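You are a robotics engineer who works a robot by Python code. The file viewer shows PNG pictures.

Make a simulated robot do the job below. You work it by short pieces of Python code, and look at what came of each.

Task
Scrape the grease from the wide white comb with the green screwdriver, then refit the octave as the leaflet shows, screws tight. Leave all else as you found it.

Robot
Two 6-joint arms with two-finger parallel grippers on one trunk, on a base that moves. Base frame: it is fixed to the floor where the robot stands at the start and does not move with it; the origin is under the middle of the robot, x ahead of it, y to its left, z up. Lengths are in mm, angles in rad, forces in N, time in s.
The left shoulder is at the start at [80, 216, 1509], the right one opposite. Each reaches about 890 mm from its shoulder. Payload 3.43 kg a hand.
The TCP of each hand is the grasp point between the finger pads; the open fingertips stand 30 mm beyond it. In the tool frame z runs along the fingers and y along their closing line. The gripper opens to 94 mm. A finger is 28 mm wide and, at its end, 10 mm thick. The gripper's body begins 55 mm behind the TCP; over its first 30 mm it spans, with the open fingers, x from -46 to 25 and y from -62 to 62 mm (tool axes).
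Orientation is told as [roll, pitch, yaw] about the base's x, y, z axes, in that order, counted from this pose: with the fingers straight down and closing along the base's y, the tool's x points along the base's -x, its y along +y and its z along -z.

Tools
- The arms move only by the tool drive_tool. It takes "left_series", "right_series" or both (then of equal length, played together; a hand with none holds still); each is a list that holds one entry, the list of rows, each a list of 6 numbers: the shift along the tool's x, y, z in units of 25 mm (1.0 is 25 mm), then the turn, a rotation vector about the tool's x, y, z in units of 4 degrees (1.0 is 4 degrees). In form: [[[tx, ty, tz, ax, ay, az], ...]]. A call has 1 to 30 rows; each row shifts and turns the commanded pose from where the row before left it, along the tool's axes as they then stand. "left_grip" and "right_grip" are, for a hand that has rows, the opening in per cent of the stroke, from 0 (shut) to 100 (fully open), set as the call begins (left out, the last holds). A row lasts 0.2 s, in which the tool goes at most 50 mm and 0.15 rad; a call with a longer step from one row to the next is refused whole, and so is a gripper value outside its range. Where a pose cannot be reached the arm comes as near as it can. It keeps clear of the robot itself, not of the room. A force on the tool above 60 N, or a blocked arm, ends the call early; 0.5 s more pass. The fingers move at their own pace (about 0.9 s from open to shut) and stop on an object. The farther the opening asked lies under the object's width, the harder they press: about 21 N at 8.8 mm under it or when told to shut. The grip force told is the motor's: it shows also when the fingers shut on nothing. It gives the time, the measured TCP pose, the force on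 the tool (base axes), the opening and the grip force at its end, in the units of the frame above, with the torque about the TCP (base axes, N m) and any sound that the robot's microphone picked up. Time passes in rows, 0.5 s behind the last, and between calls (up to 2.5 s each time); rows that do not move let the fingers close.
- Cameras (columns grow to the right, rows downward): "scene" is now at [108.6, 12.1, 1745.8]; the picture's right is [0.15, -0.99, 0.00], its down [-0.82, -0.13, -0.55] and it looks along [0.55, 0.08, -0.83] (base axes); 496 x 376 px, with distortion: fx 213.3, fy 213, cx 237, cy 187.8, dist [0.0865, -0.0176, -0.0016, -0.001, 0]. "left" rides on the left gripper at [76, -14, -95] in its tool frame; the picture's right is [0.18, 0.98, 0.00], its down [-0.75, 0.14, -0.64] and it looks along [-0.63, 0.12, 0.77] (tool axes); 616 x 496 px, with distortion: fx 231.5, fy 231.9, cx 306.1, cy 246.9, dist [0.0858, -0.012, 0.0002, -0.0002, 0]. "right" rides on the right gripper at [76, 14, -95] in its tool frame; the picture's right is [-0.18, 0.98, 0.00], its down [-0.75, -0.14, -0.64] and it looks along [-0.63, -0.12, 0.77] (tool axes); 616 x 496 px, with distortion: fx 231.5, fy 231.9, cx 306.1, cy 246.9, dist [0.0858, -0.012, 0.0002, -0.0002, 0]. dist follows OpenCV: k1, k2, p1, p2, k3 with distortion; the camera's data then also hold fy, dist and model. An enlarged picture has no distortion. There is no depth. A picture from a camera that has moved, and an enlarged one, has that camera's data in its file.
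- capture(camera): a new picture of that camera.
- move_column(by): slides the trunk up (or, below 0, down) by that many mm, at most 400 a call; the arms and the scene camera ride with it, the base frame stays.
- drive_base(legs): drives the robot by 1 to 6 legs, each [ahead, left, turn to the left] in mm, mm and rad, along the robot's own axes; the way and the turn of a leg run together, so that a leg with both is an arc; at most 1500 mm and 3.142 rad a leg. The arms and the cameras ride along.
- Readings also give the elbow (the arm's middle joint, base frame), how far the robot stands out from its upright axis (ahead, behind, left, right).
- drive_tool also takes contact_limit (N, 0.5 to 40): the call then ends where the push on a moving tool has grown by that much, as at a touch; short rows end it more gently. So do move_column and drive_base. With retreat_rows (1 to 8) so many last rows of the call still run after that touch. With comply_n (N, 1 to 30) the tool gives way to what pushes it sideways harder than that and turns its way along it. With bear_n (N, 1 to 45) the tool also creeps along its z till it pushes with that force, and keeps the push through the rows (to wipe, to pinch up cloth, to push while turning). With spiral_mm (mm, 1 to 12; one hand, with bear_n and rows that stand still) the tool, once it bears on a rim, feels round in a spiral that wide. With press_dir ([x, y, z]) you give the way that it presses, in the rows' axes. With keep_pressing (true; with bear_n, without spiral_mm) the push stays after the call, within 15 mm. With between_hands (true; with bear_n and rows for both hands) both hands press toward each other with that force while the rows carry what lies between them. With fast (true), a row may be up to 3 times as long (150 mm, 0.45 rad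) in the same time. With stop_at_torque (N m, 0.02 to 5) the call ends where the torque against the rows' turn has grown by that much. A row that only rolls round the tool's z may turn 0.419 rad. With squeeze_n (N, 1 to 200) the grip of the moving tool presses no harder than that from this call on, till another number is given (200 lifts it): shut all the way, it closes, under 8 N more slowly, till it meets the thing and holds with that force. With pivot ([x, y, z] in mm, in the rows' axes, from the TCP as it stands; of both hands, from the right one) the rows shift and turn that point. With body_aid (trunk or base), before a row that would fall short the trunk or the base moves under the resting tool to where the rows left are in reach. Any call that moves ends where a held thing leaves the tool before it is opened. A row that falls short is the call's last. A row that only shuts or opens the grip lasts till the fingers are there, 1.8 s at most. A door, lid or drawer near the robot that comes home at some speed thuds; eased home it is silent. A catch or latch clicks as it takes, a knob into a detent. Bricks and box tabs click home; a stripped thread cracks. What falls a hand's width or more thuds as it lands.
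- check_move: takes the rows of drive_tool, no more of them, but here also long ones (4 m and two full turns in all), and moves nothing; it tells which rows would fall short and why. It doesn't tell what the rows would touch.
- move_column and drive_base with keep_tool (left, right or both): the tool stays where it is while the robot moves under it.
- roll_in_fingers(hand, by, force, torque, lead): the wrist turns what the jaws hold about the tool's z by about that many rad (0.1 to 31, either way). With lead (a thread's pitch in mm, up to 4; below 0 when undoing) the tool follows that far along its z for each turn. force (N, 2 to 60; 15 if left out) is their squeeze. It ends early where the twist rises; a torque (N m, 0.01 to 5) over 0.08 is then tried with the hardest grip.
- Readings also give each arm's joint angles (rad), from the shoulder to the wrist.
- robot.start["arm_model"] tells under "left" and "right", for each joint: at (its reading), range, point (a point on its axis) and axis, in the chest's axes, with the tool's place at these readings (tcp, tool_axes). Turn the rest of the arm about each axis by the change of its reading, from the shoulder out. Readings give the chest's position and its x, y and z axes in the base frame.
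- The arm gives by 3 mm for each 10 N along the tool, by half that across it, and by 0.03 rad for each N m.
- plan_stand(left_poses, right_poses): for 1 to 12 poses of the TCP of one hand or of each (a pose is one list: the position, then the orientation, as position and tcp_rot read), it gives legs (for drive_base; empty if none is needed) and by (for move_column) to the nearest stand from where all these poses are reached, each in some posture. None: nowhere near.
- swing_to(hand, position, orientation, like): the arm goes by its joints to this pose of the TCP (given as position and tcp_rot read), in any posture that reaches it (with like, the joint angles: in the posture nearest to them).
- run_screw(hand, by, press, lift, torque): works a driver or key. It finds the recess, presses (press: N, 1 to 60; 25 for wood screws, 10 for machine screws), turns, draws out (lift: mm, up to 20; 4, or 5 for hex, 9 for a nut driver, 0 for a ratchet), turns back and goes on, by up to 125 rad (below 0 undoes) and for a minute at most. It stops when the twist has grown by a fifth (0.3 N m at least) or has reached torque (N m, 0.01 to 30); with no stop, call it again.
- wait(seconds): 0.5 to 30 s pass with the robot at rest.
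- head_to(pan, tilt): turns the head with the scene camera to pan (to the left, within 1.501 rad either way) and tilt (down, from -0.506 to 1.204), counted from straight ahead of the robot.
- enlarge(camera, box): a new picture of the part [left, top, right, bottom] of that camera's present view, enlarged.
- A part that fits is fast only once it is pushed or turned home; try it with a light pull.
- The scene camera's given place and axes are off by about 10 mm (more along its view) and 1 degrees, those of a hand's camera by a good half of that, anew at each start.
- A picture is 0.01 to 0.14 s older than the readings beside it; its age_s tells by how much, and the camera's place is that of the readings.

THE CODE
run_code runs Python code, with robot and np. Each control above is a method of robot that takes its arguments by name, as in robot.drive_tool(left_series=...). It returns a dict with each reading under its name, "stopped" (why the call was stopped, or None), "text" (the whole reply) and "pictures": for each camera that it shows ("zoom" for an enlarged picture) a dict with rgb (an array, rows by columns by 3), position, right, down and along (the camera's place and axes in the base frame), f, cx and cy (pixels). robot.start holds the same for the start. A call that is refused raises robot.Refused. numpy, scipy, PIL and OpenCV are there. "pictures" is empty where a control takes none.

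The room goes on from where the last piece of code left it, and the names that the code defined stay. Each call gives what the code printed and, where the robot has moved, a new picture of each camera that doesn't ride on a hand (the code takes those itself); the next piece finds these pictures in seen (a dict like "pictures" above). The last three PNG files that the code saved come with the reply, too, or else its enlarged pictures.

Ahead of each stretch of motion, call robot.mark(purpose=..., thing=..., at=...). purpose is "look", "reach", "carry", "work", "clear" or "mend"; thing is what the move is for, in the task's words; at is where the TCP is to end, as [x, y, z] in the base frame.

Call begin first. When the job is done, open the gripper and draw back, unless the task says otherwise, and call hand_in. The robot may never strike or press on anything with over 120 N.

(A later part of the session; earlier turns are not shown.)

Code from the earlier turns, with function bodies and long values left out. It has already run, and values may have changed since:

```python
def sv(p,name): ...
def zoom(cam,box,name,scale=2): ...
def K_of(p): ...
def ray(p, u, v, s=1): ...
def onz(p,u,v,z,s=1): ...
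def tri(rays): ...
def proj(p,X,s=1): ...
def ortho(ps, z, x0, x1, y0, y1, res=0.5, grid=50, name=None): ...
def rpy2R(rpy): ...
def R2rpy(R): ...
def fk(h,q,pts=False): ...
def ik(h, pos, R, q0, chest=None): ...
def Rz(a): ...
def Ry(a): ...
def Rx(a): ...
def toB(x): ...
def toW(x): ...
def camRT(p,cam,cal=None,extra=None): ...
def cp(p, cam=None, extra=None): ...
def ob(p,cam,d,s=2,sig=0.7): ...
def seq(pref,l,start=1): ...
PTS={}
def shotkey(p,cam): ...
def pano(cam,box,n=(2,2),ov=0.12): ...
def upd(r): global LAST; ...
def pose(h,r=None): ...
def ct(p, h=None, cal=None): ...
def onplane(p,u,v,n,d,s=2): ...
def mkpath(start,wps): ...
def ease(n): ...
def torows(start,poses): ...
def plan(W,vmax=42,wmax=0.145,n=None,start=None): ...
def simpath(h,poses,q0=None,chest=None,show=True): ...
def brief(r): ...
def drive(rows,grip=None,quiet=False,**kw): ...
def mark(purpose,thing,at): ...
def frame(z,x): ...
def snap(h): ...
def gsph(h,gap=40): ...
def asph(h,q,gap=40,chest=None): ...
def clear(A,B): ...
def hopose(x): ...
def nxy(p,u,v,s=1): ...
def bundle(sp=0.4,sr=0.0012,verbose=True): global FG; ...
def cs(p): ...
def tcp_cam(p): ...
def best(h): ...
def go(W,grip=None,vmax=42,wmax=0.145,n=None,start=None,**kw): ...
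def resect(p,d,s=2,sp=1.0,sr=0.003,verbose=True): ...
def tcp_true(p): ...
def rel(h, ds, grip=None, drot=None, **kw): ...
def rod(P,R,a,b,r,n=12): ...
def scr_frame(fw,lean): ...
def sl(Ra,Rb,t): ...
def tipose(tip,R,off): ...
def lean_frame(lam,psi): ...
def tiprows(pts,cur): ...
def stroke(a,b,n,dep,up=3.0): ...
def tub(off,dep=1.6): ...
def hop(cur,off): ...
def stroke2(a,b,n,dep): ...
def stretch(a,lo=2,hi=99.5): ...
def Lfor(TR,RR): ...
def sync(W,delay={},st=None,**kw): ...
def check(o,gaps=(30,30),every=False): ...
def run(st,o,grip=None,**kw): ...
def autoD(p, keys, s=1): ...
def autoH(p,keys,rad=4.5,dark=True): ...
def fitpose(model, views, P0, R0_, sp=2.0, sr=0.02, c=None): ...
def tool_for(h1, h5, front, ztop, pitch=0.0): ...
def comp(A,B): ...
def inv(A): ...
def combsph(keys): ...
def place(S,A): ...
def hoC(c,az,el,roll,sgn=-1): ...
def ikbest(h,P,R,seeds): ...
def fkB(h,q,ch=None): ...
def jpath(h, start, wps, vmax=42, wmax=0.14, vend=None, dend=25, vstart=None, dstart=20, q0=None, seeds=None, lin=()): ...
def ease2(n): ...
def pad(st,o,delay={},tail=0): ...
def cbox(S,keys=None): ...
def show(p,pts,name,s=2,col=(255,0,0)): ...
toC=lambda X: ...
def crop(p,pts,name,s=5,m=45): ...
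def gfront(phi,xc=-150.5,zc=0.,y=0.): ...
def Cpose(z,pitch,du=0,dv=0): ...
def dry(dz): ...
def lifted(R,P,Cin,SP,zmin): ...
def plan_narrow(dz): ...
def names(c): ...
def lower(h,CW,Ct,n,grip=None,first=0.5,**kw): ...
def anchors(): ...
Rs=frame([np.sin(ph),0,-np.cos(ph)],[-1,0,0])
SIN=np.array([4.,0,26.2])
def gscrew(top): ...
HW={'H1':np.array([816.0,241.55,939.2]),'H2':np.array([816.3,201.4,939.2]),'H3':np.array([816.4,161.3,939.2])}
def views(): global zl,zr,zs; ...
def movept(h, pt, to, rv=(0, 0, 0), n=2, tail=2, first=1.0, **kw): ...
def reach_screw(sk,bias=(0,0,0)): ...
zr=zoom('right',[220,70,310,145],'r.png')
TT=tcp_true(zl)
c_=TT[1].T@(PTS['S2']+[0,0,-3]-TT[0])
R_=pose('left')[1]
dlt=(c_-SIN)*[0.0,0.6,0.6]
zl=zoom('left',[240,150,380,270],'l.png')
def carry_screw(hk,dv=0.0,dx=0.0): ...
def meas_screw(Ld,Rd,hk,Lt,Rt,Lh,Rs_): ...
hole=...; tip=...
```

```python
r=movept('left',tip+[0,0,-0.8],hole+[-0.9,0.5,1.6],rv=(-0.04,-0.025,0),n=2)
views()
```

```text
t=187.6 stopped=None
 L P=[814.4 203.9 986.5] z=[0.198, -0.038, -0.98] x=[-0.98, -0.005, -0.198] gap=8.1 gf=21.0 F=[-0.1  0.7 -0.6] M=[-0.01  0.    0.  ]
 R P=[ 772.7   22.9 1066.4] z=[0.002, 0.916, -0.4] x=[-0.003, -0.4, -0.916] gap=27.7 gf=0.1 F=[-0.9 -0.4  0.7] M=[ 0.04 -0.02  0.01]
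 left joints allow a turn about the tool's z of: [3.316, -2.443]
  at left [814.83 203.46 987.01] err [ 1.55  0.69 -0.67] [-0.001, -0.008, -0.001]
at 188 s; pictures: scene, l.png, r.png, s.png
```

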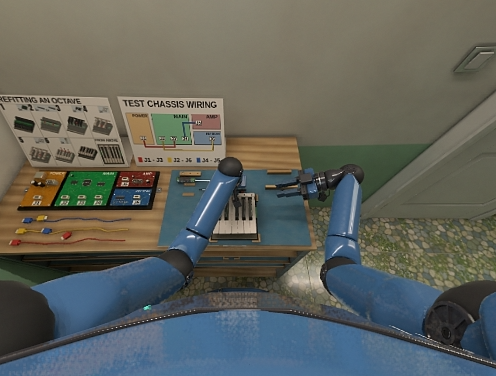

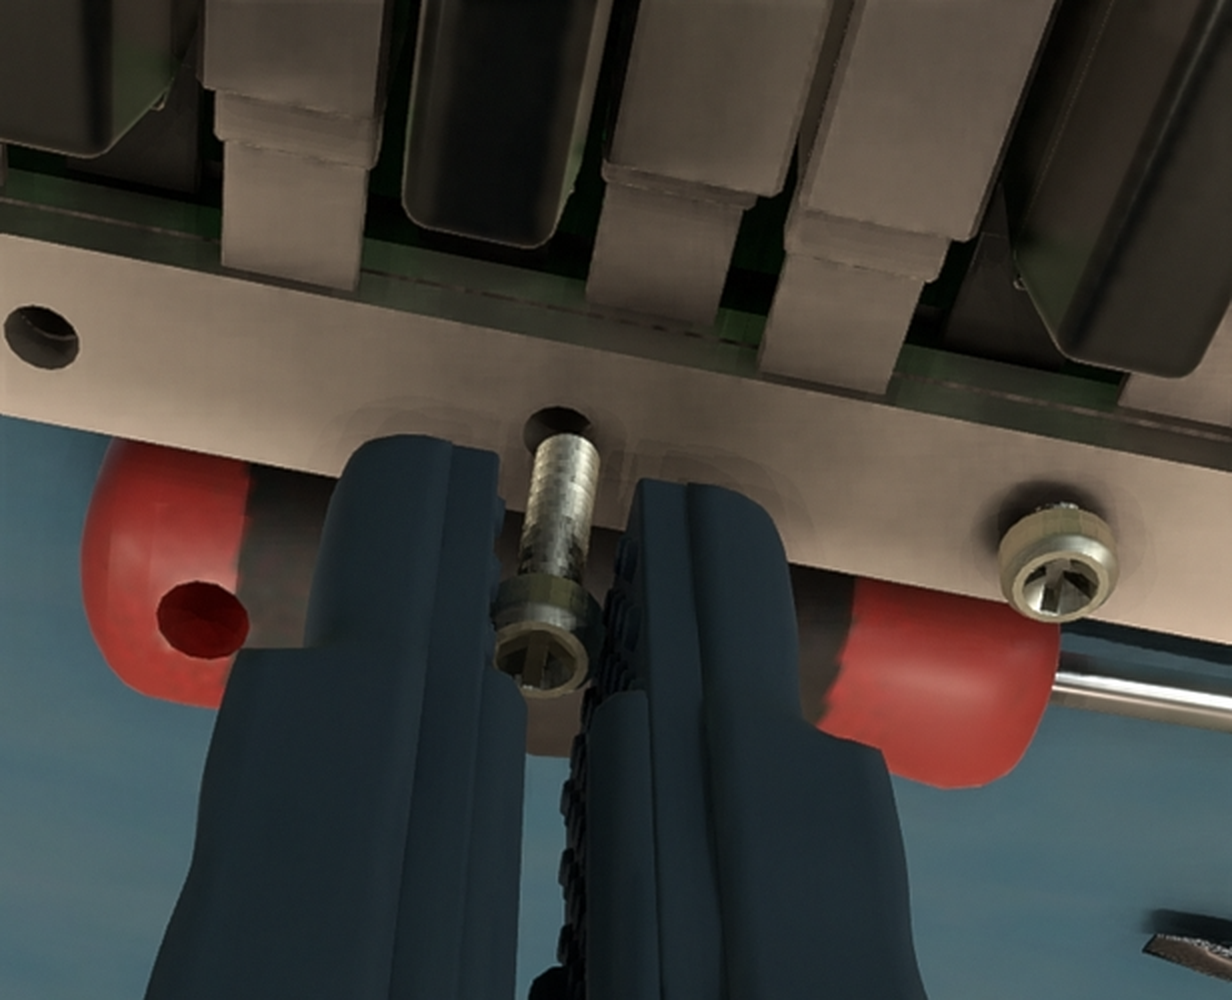

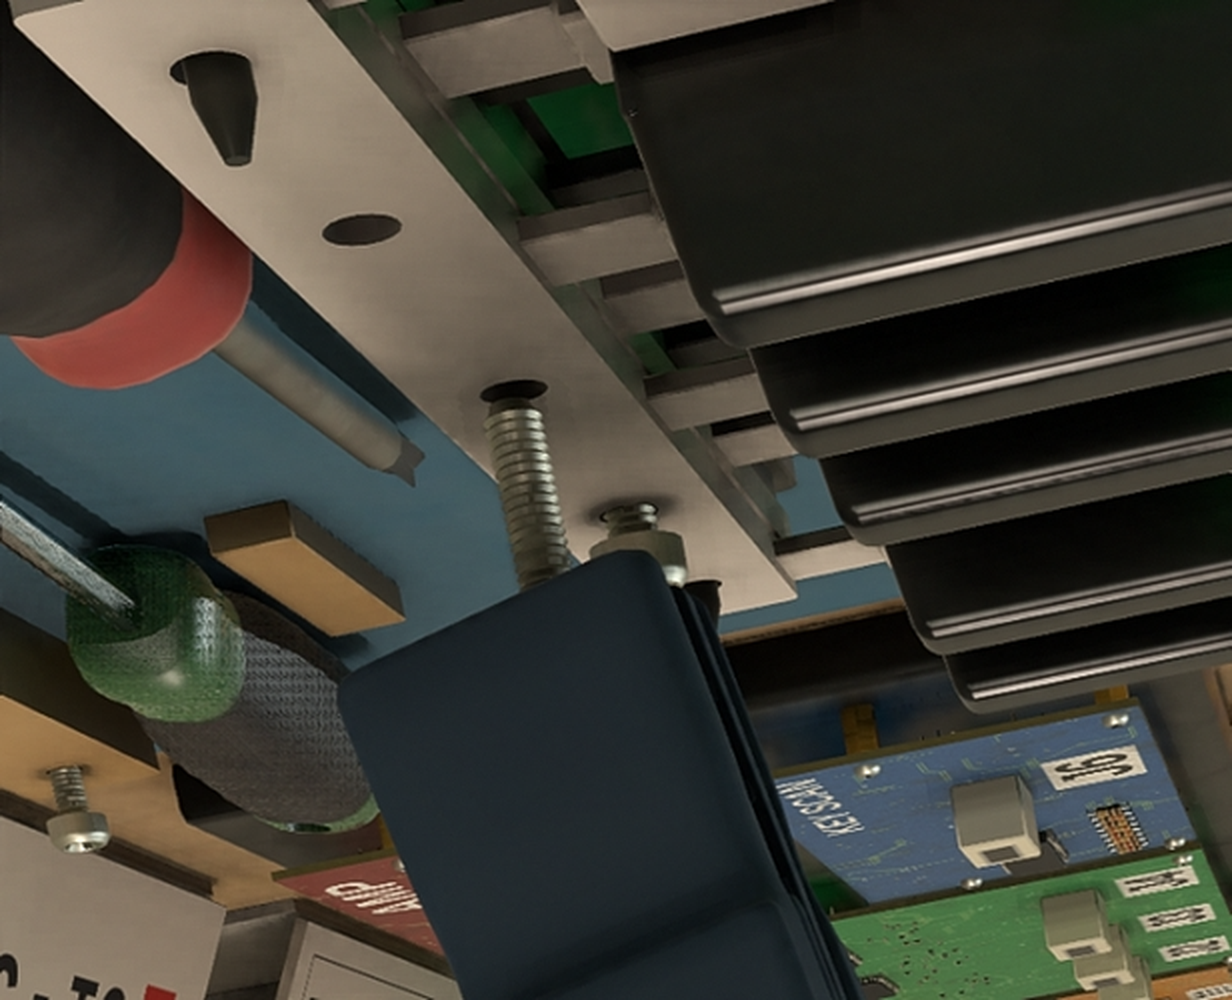

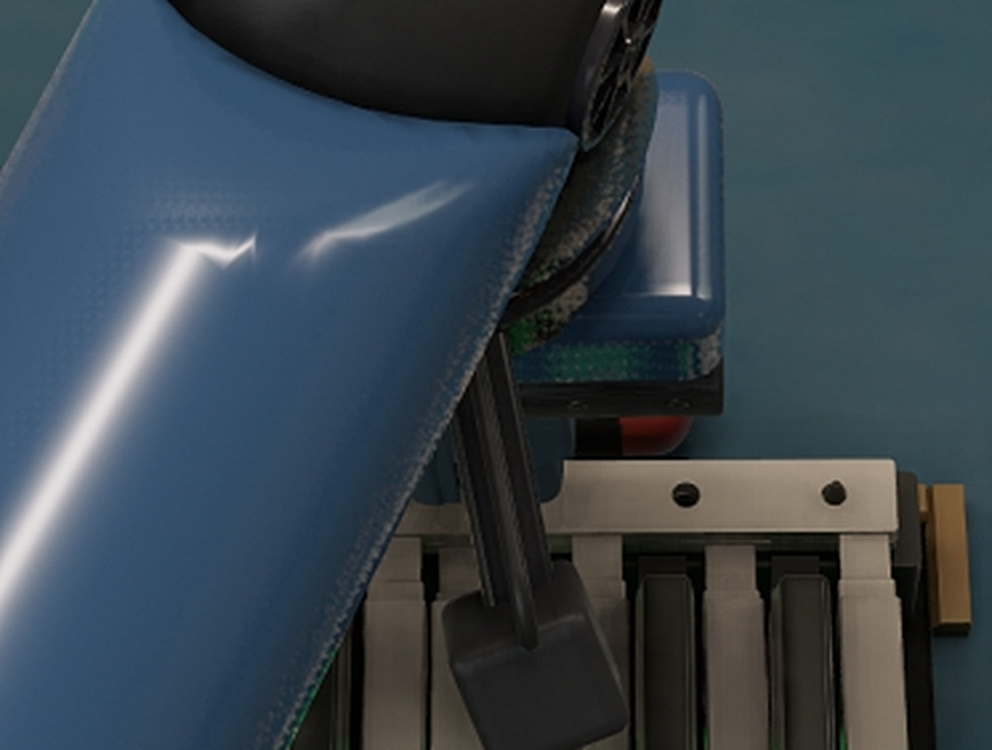

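```python
hole,tip,lean=meas_screw({'w3':(559,436),'w4':(41,337)},{'w3':(514,391),'w4':(362,229),'PT2':(236,161)},'w3',(567,461),(513,415),(541,660),(541,565))
e_=(hole-tip)[:2]*0.6; dz=tip[2]-0.8-hole[2]+12.5; print(e_,dz)
assert np.abs(e_).max()<1.0
mark('carry','screw',best('left')[0]+[e_[0],e_[1],-dz])
r=rel('left',[[e_[0],e_[1],-0.3]]+[[0,0,-(dz-0.3)/5]]*5+[[0,0,0]],contact_limit=4)
views()
```

```text
hole [815.98 201.49 939.39] 0.04 tip [816.79 202.42 940.92] 0.12 d [0.81 0.93 1.53] lean u 0.005 -0.022 lean v 0.0
[-0.48 -0.56] 13.234307917494903
t=189.7 stopped=stopped in row 7 (left hand): the force on the tool changed by as much as was asked; the commanded pose now lies on the row's line, as far along as the tool got
 L P=[813.5 202.  973.9] z=[0.198, -0.036, -0.98] x=[-0.98, -0.005, -0.198] gap=8.1 gf=20.8 F=[-0.4 -0.5  0.9] M=[-0.02  0.02 -0.01]
 R P=[ 772.7   22.8 1066.3] z=[0.002, 0.916, -0.4] x=[-0.003, -0.4, -0.916] gap=27.7 gf=0.0 F=[-0.4 -0.6  0.1] M=[-0.01  0.   -0.01]
 left joints allow a turn about the tool's z of: [3.316, -2.443] / stopped in row 7 (left hand): the force on the tool changed by as much as was asked; the commanded pose now lies on the row's line, as far along as the tool got
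  at [814.65 201.14 974.48]
at 190 s; pictures: scene, l.png, r.png, s.png
```

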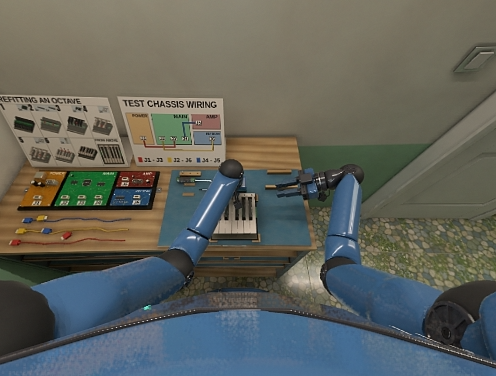

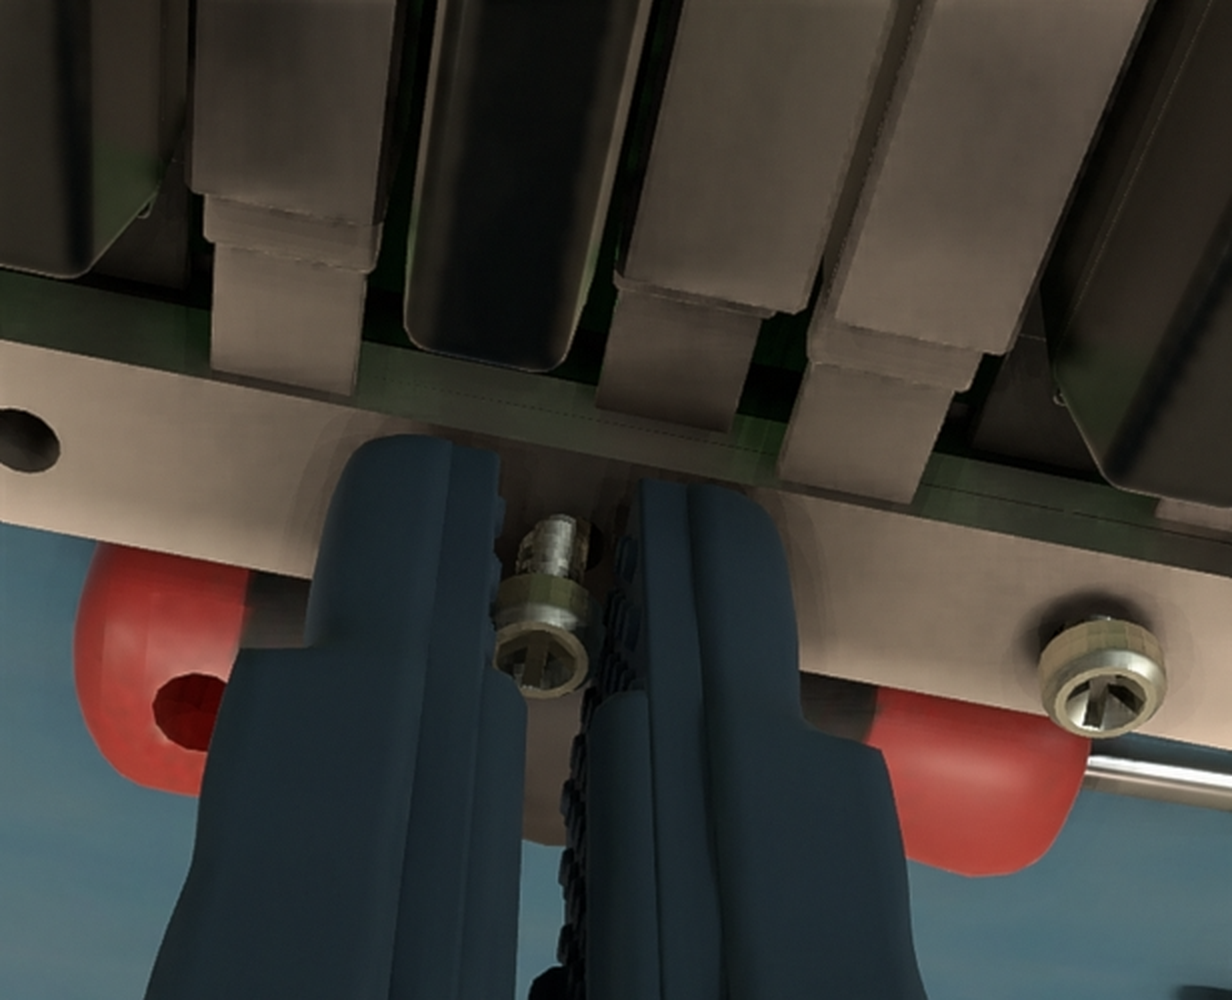

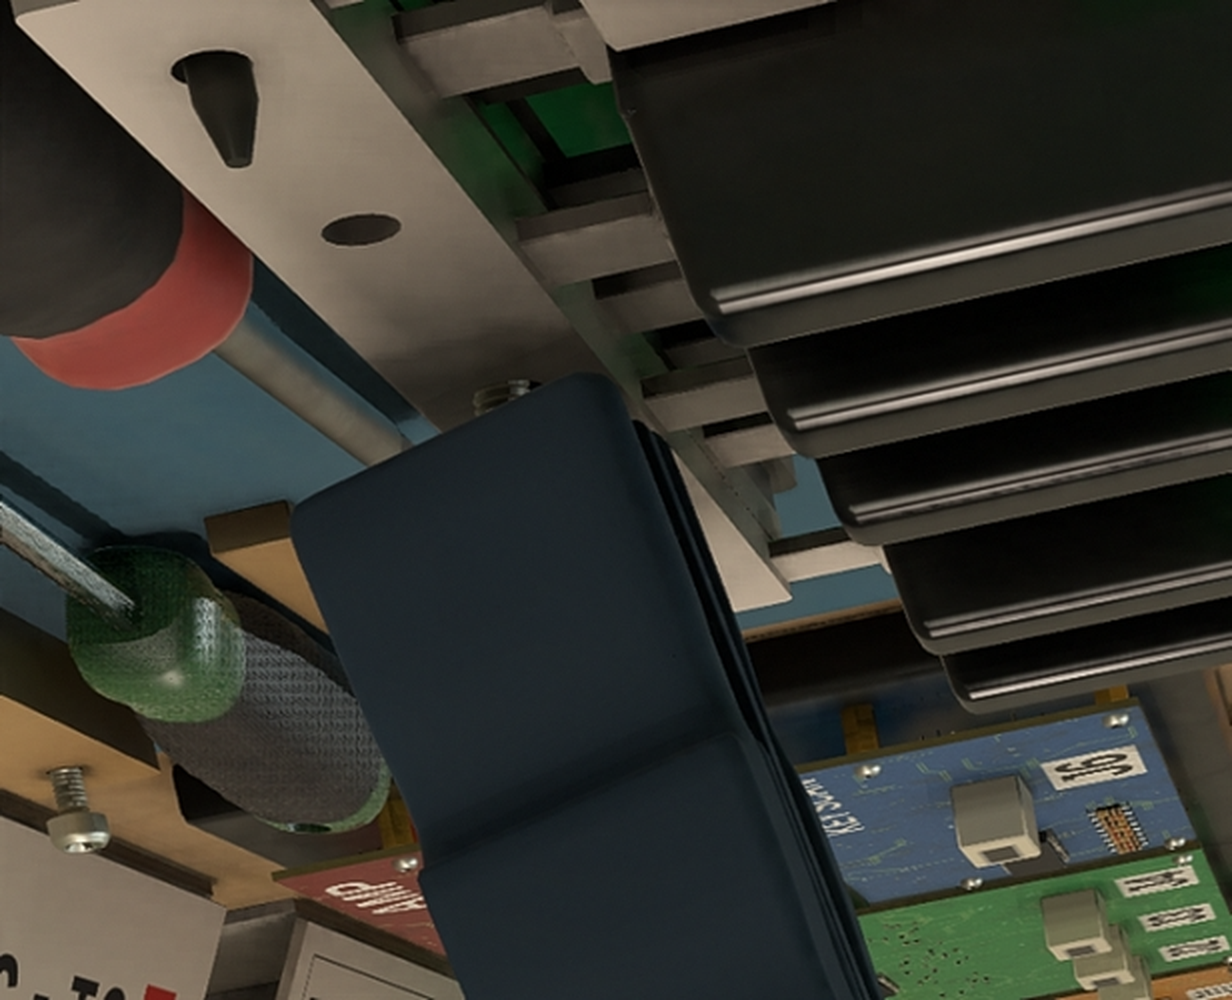

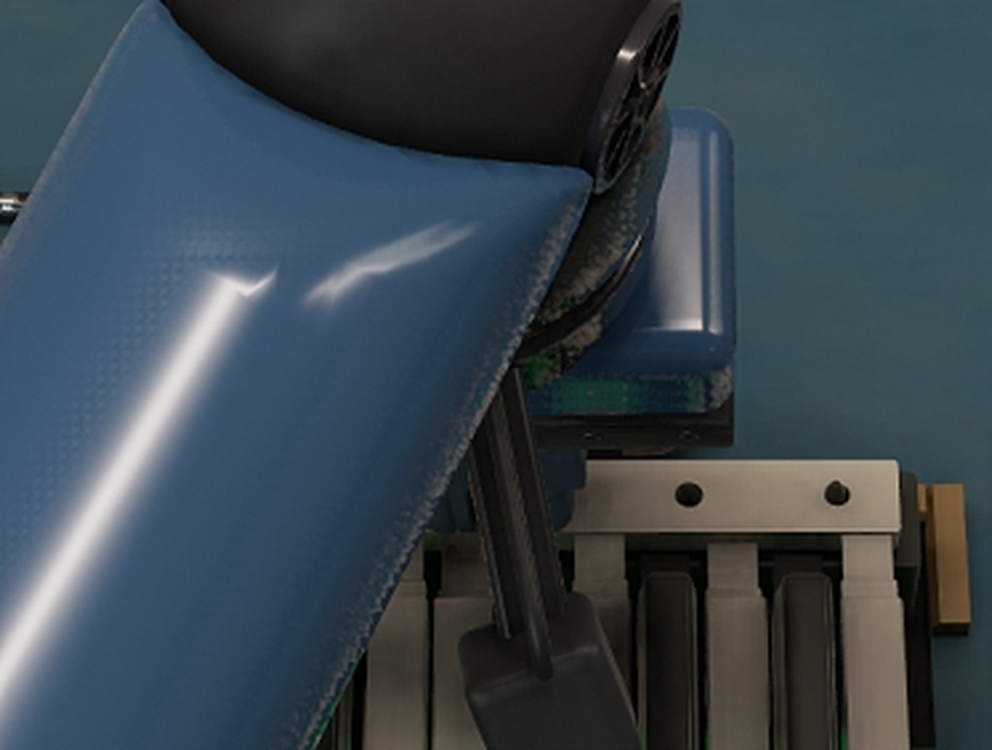

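```python
r=rel('left',[[-0.5,1.0,0.2],[0,0,-1.1],[0,0,-1.1],[0,0,0]],contact_limit=4)
views()
```

```text
t=190.7 stopped=None
 L P=[813.9 202.2 975.2] z=[0.198, -0.038, -0.98] x=[-0.98, -0.005, -0.198] gap=8.1 gf=20.7 F=[-1.  -0.5  2.7] M=[-0.02  0.03  0.02]
 R P=[ 772.3   22.9 1066.5] z=[0.001, 0.916, -0.4] x=[-0.002, -0.4, -0.916] gap=27.7 gf=0.0 F=[ 0.2  0.6 -1.2] M=[-0.02  0.02  0.02]
 left joints allow a turn about the tool's z of: [3.316, -2.443]
  at [813.98 202.67 975.04]
at 191 s; pictures: scene, l.png, r.png, s.png
```

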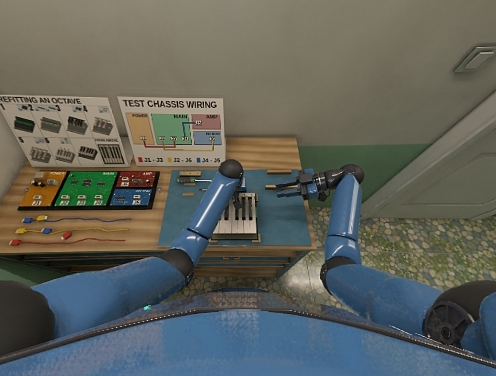

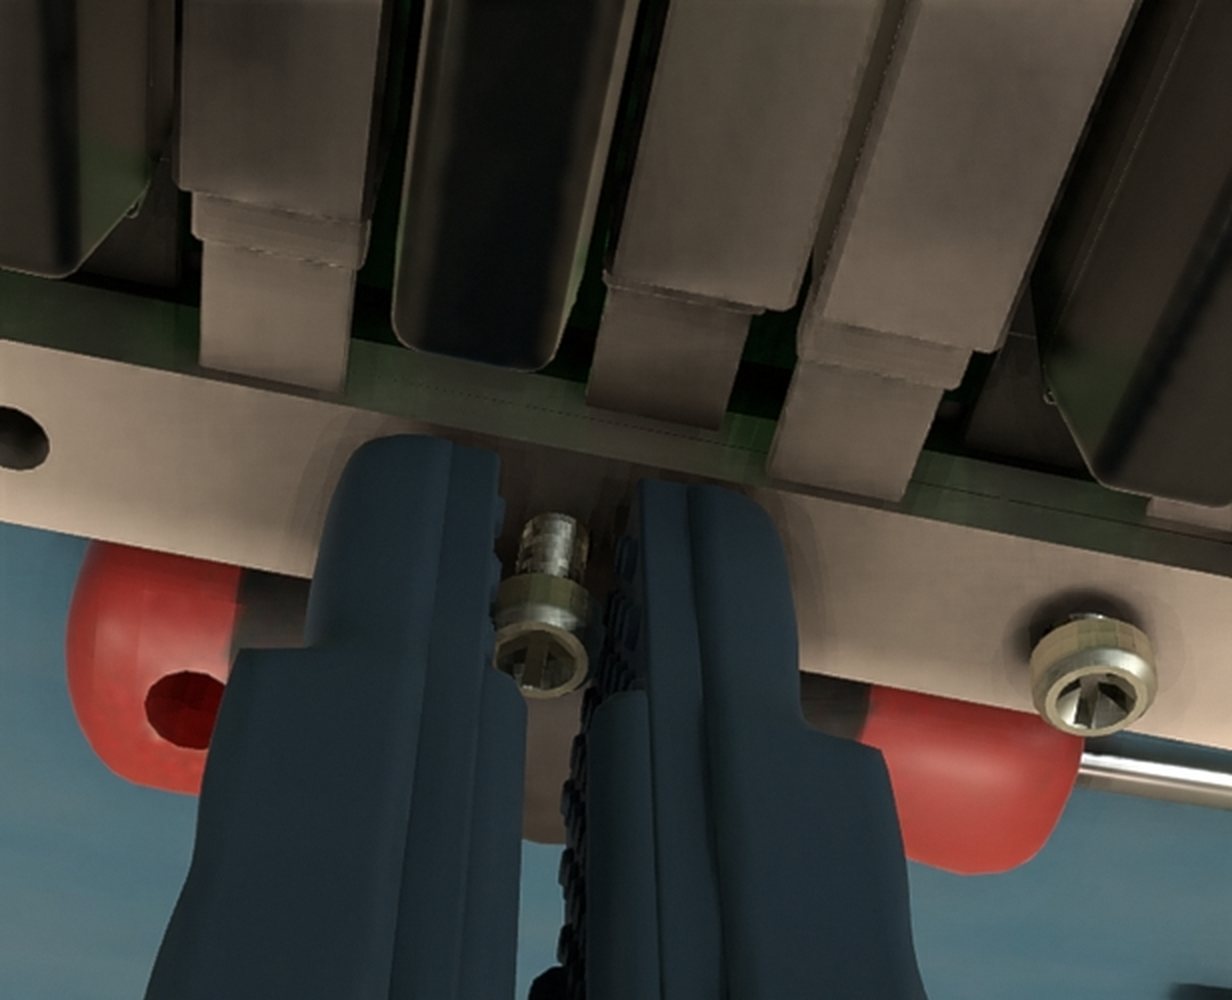

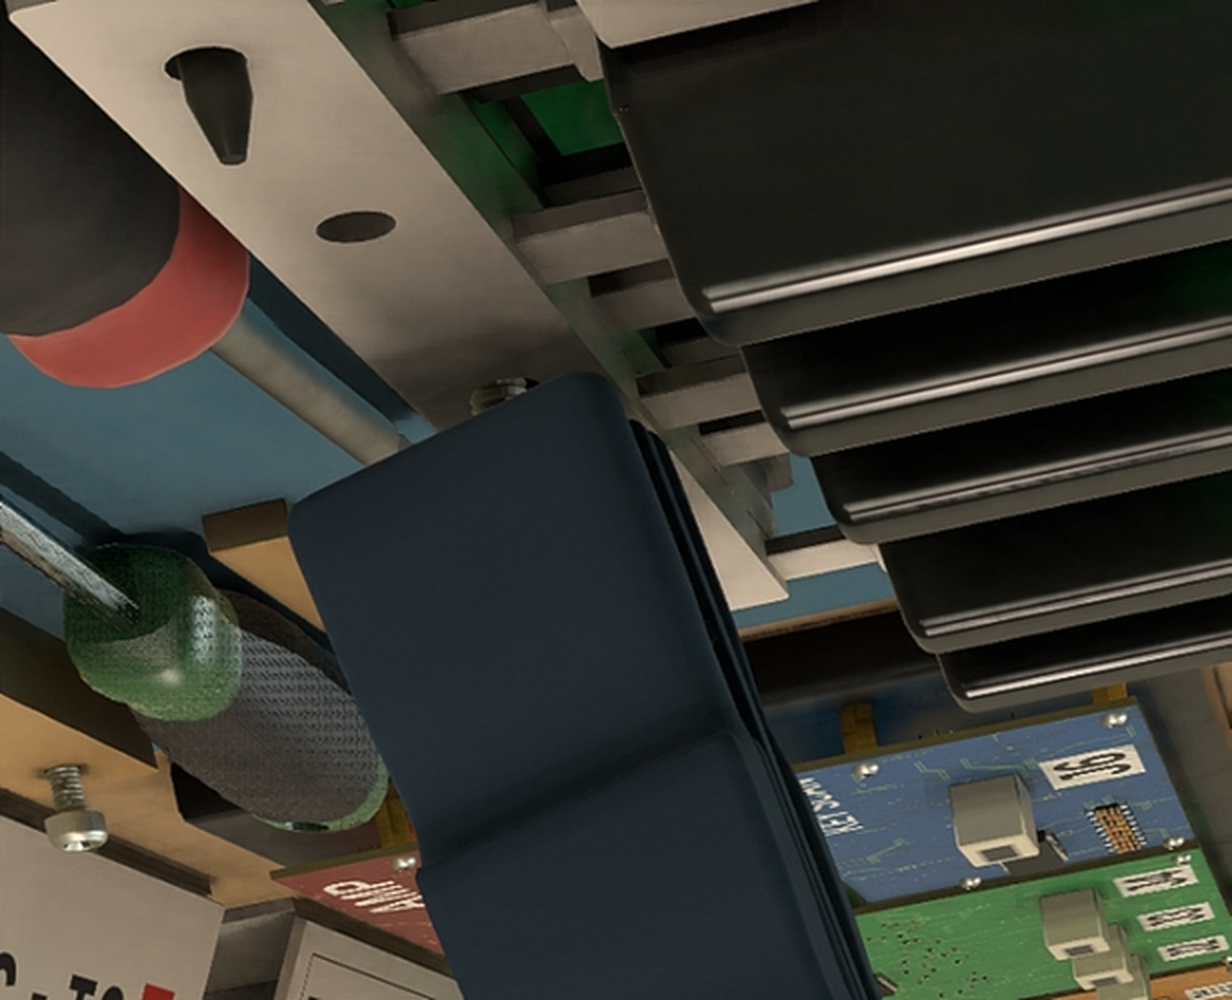

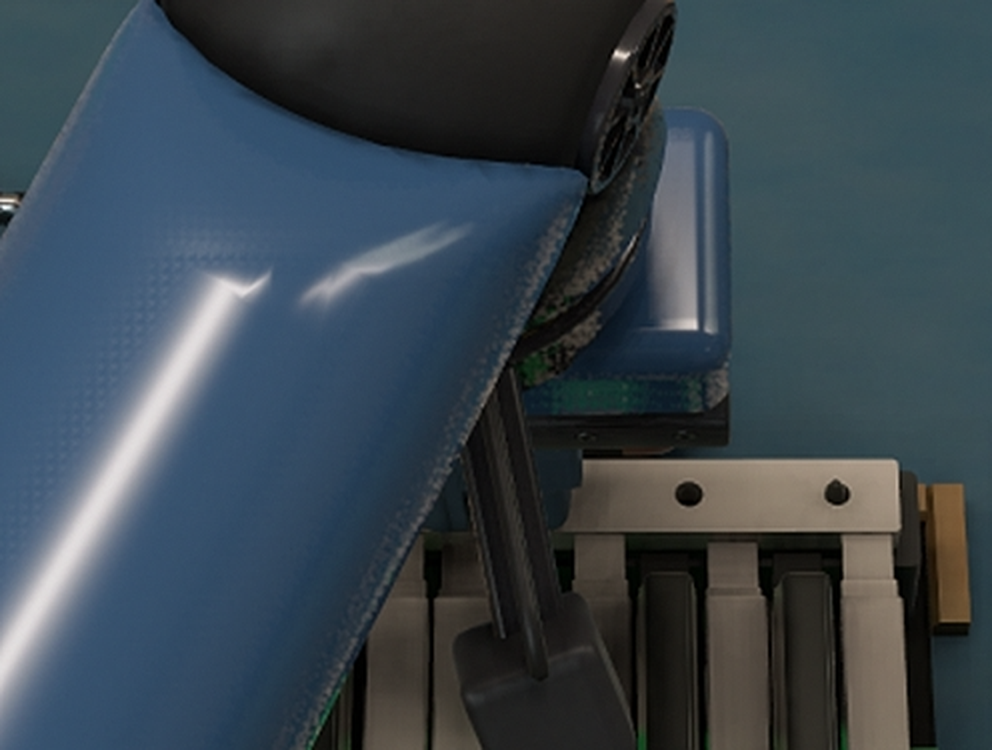

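```python
mark('mend','screw',best('left')[0]+[-1.2,0.5,-2.5])
r=rel('left',[[-0.6,0.3,1.6],[-0.7,0.3,0],[0,0,-1.3],[0,0,-1.3],[0,0,-1.0],[0,0,0]],contact_limit=5)
views()
```

```text
t=192.1 stopped=None
 L P=[812.2 202.6 971.6] z=[0.2, -0.036, -0.979] x=[-0.98, -0.005, -0.2] gap=8.1 gf=21.0 F=[2.2 0.1 1.9] M=[ 0.02 -0.05  0.01]
 R P=[ 772.8   22.9 1066.3] z=[0.002, 0.916, -0.4] x=[-0.003, -0.4, -0.916] gap=27.7 gf=0.1 F=[-0.1  0.1  0.3] M=[-0.03 -0.01 -0.02]
 left joints allow a turn about the tool's z of: [3.316, -2.443]
  at [813.04 203.78 971.53]
at 192 s; pictures: scene, l.png, r.png, s.png
```

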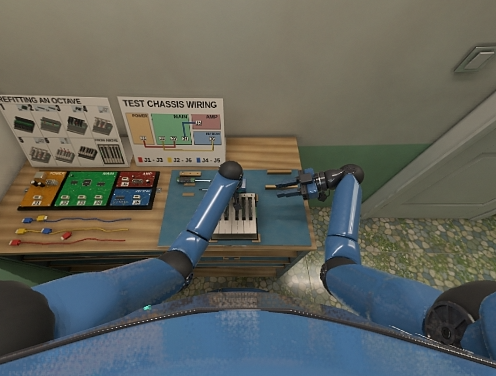

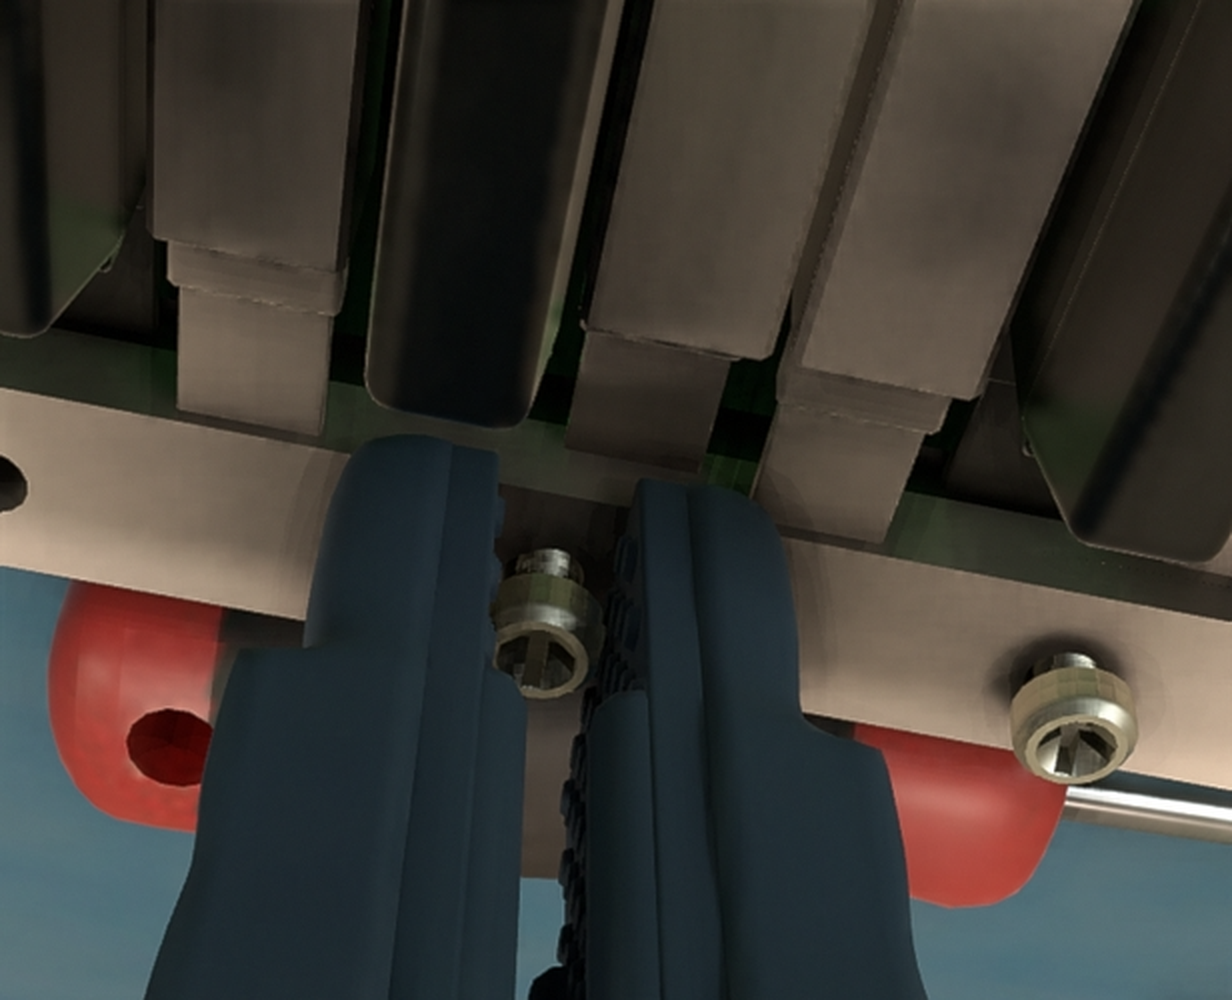

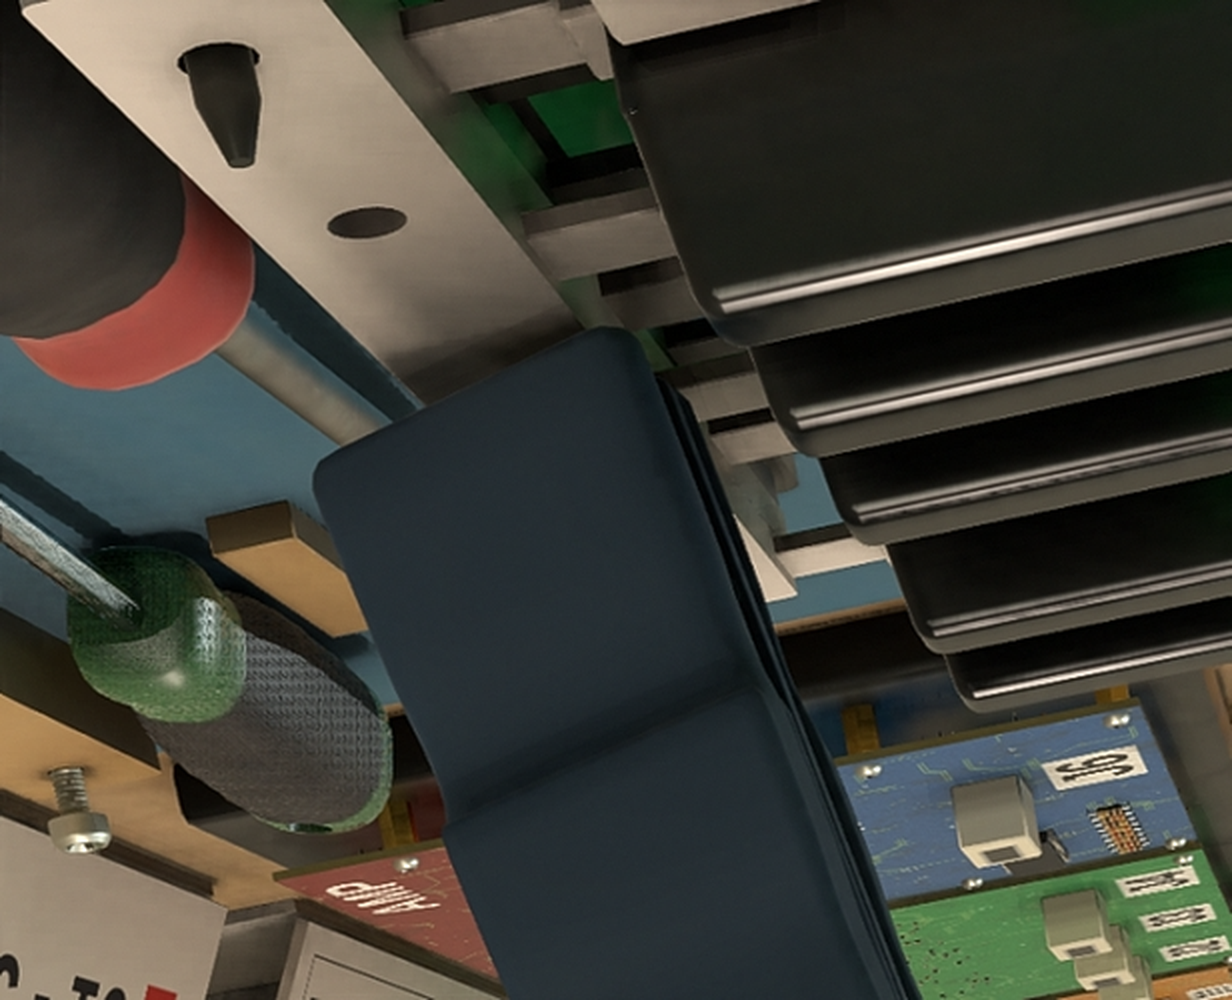

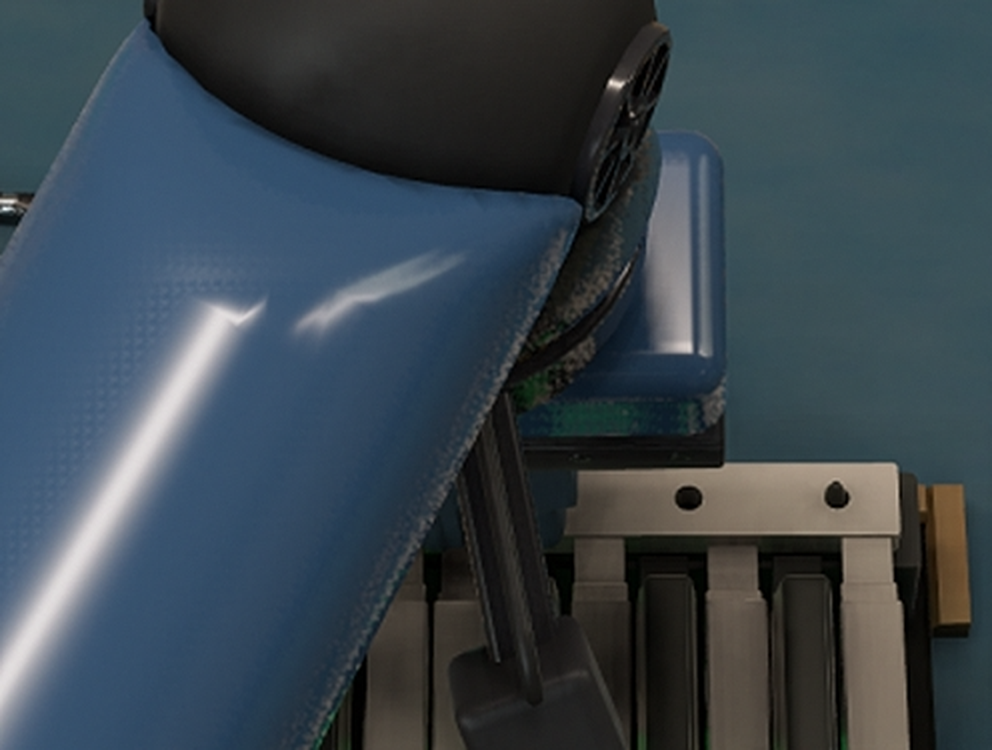

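```python
r=reach_screw('S1',bias=(1.5,0,-0.5))
zl=zoom('left',[240,150,380,270],'l.png'); zl['cam']='left'
zr=zoom('right',[220,70,310,145],'r.png'); zr['cam']='right'
zs=zoom('scene',[211,179,259,199],'s.png'); zs['cam']='scene'
```

```text
[[813.0, 204.0, 972.0], [813.0, 204.0, 972.0], [813.0, 204.0, 972.0], [813.0, 204.0, 977.0], [821.0, 211.0, 992.0], [841.0, 242.0, 994.0], [858.0, 274.0, 995.0], [874.0, 307.0, 995.0], [890.0, 340.0, 996.0], [908.0, 372.0, 994.0], [927.0, 403.0, 990.0], [943.0, 434.0, 979.0], [949.0, 443.0, 955.0], [949.0, 443.0, 944.0], [949.0, 443.0, 939.0], [949.0, 443.0, 939.0], [949.0, 443.0, 939.0]]
[-5, -5, -5, -1, 14, 23, 34, 44, 51, 43, 39, 30, 14, 8, 4, 4, 4]
t=196.2 stopped=None
 L P=[949.  441.  937.4] z=[0.173, -0.002, -0.985] x=[-0.985, -0.002, -0.173] gap=20.3 gf=0.0 F=[-0.6 -0.3  2.8] M=[0.02 0.04 0.  ]
 R P=[ 772.4   22.6 1066.4] z=[0.003, 0.916, -0.4] x=[-0.003, -0.4, -0.916] gap=27.7 gf=0.0 F=[-0.2  0.3 -0.2] M=[0.   0.02 0.01]
 left joints allow a turn about the tool's z of: [2.793, -2.967]
  at left [948.9  440.91 937.41] err [ 0.11 -1.79 -1.78] [-0.003, 0.001, 0.004]
at 196 s; pictures: scene, l.png, r.png, s.png
```

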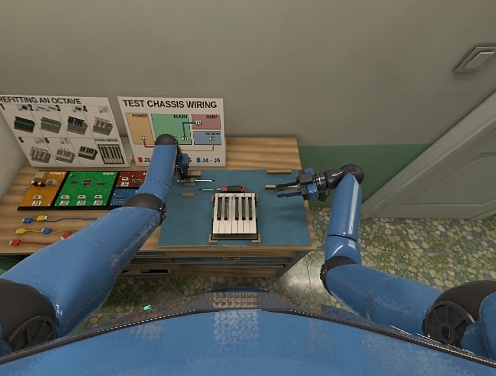

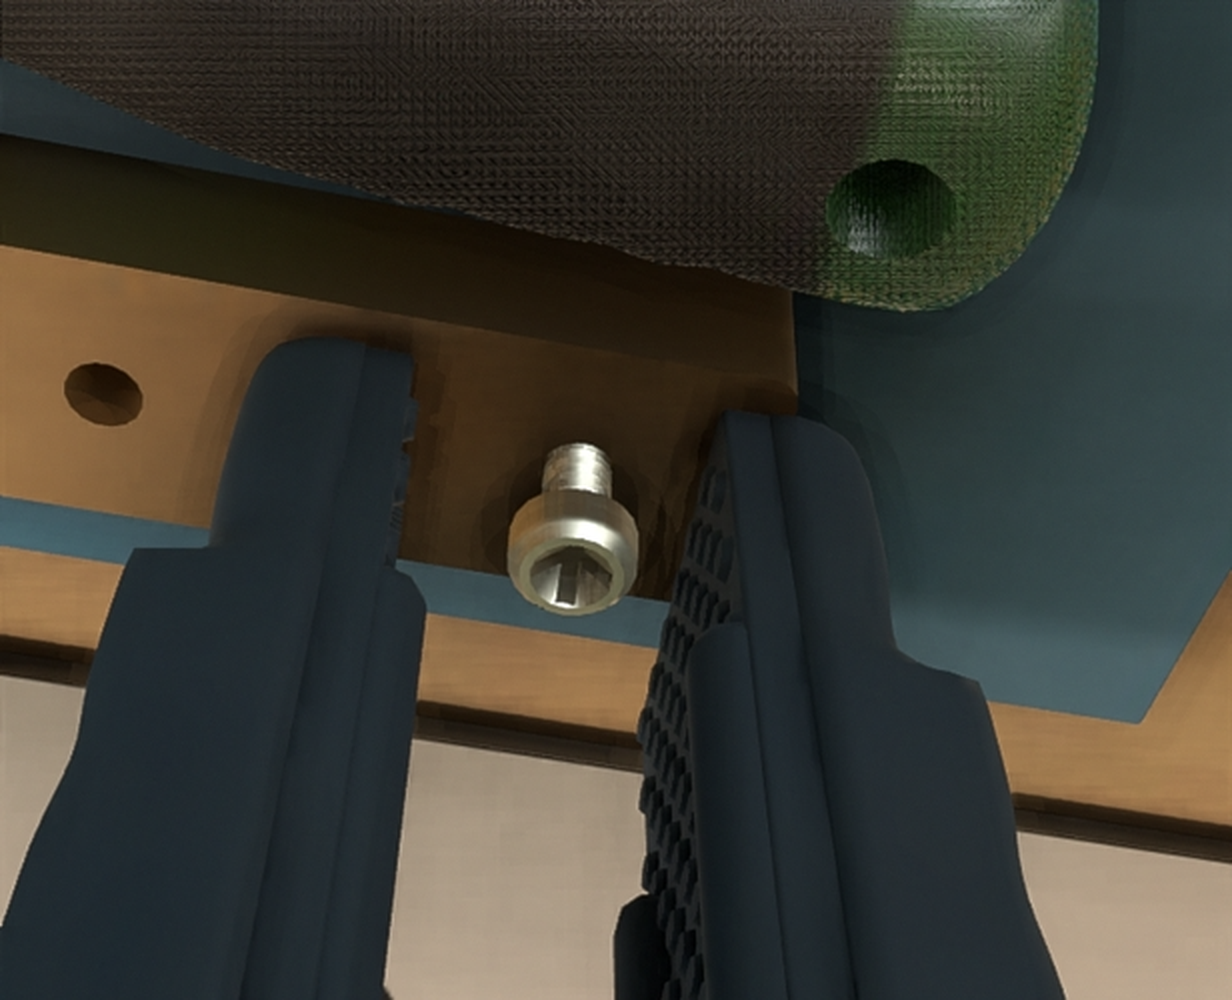

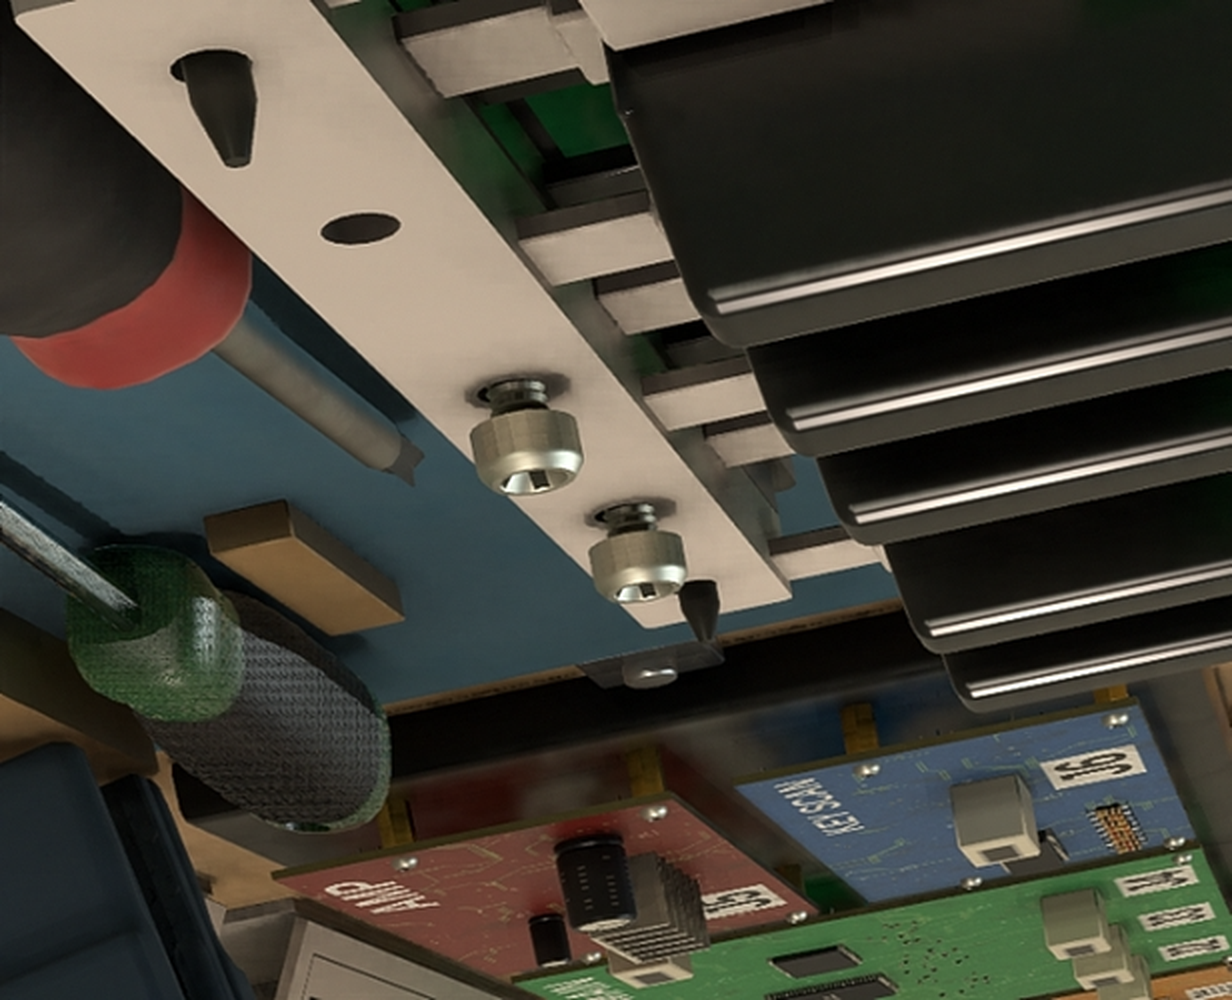

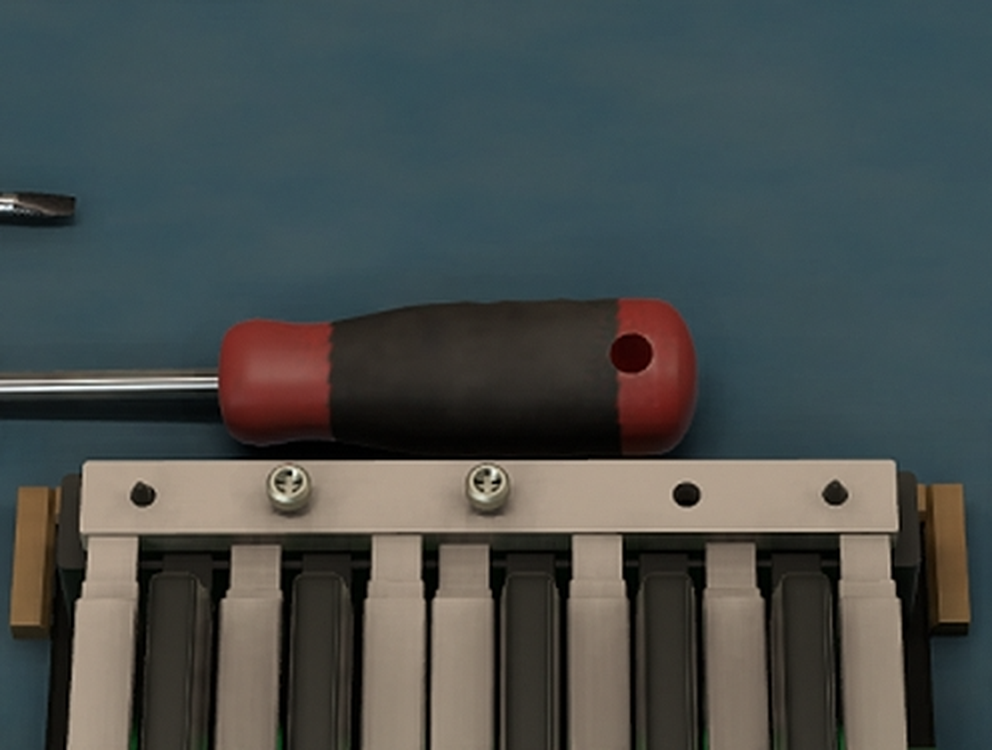

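```python
r=rel('left',[[0,1.7,1.2],[0,0,0],[0,0,0]],grip=0)
zl=zoom('left',[240,150,380,270],'l.png'); zl['cam']='left'
```

```text
t=196.8 stopped=None
 L P=[947.3 442.  937.1] z=[0.173, -0.002, -0.985] x=[-0.985, -0.002, -0.173] gap=8.1 gf=21.3 F=[-0.6 -0.2 -0.9] M=[-0.01 -0.01  0.  ]
 R P=[ 772.8   23.  1066.4] z=[0.002, 0.916, -0.4] x=[-0.003, -0.4, -0.916] gap=27.7 gf=0.0 F=[-0.1 -0.2  1.2] M=[ 0.    0.01 -0.01]
 left joints allow a turn about the tool's z of: [2.793, -2.967]
  at [947.98 442.34 937.61]
at 197 s; pictures: scene, l.png
```

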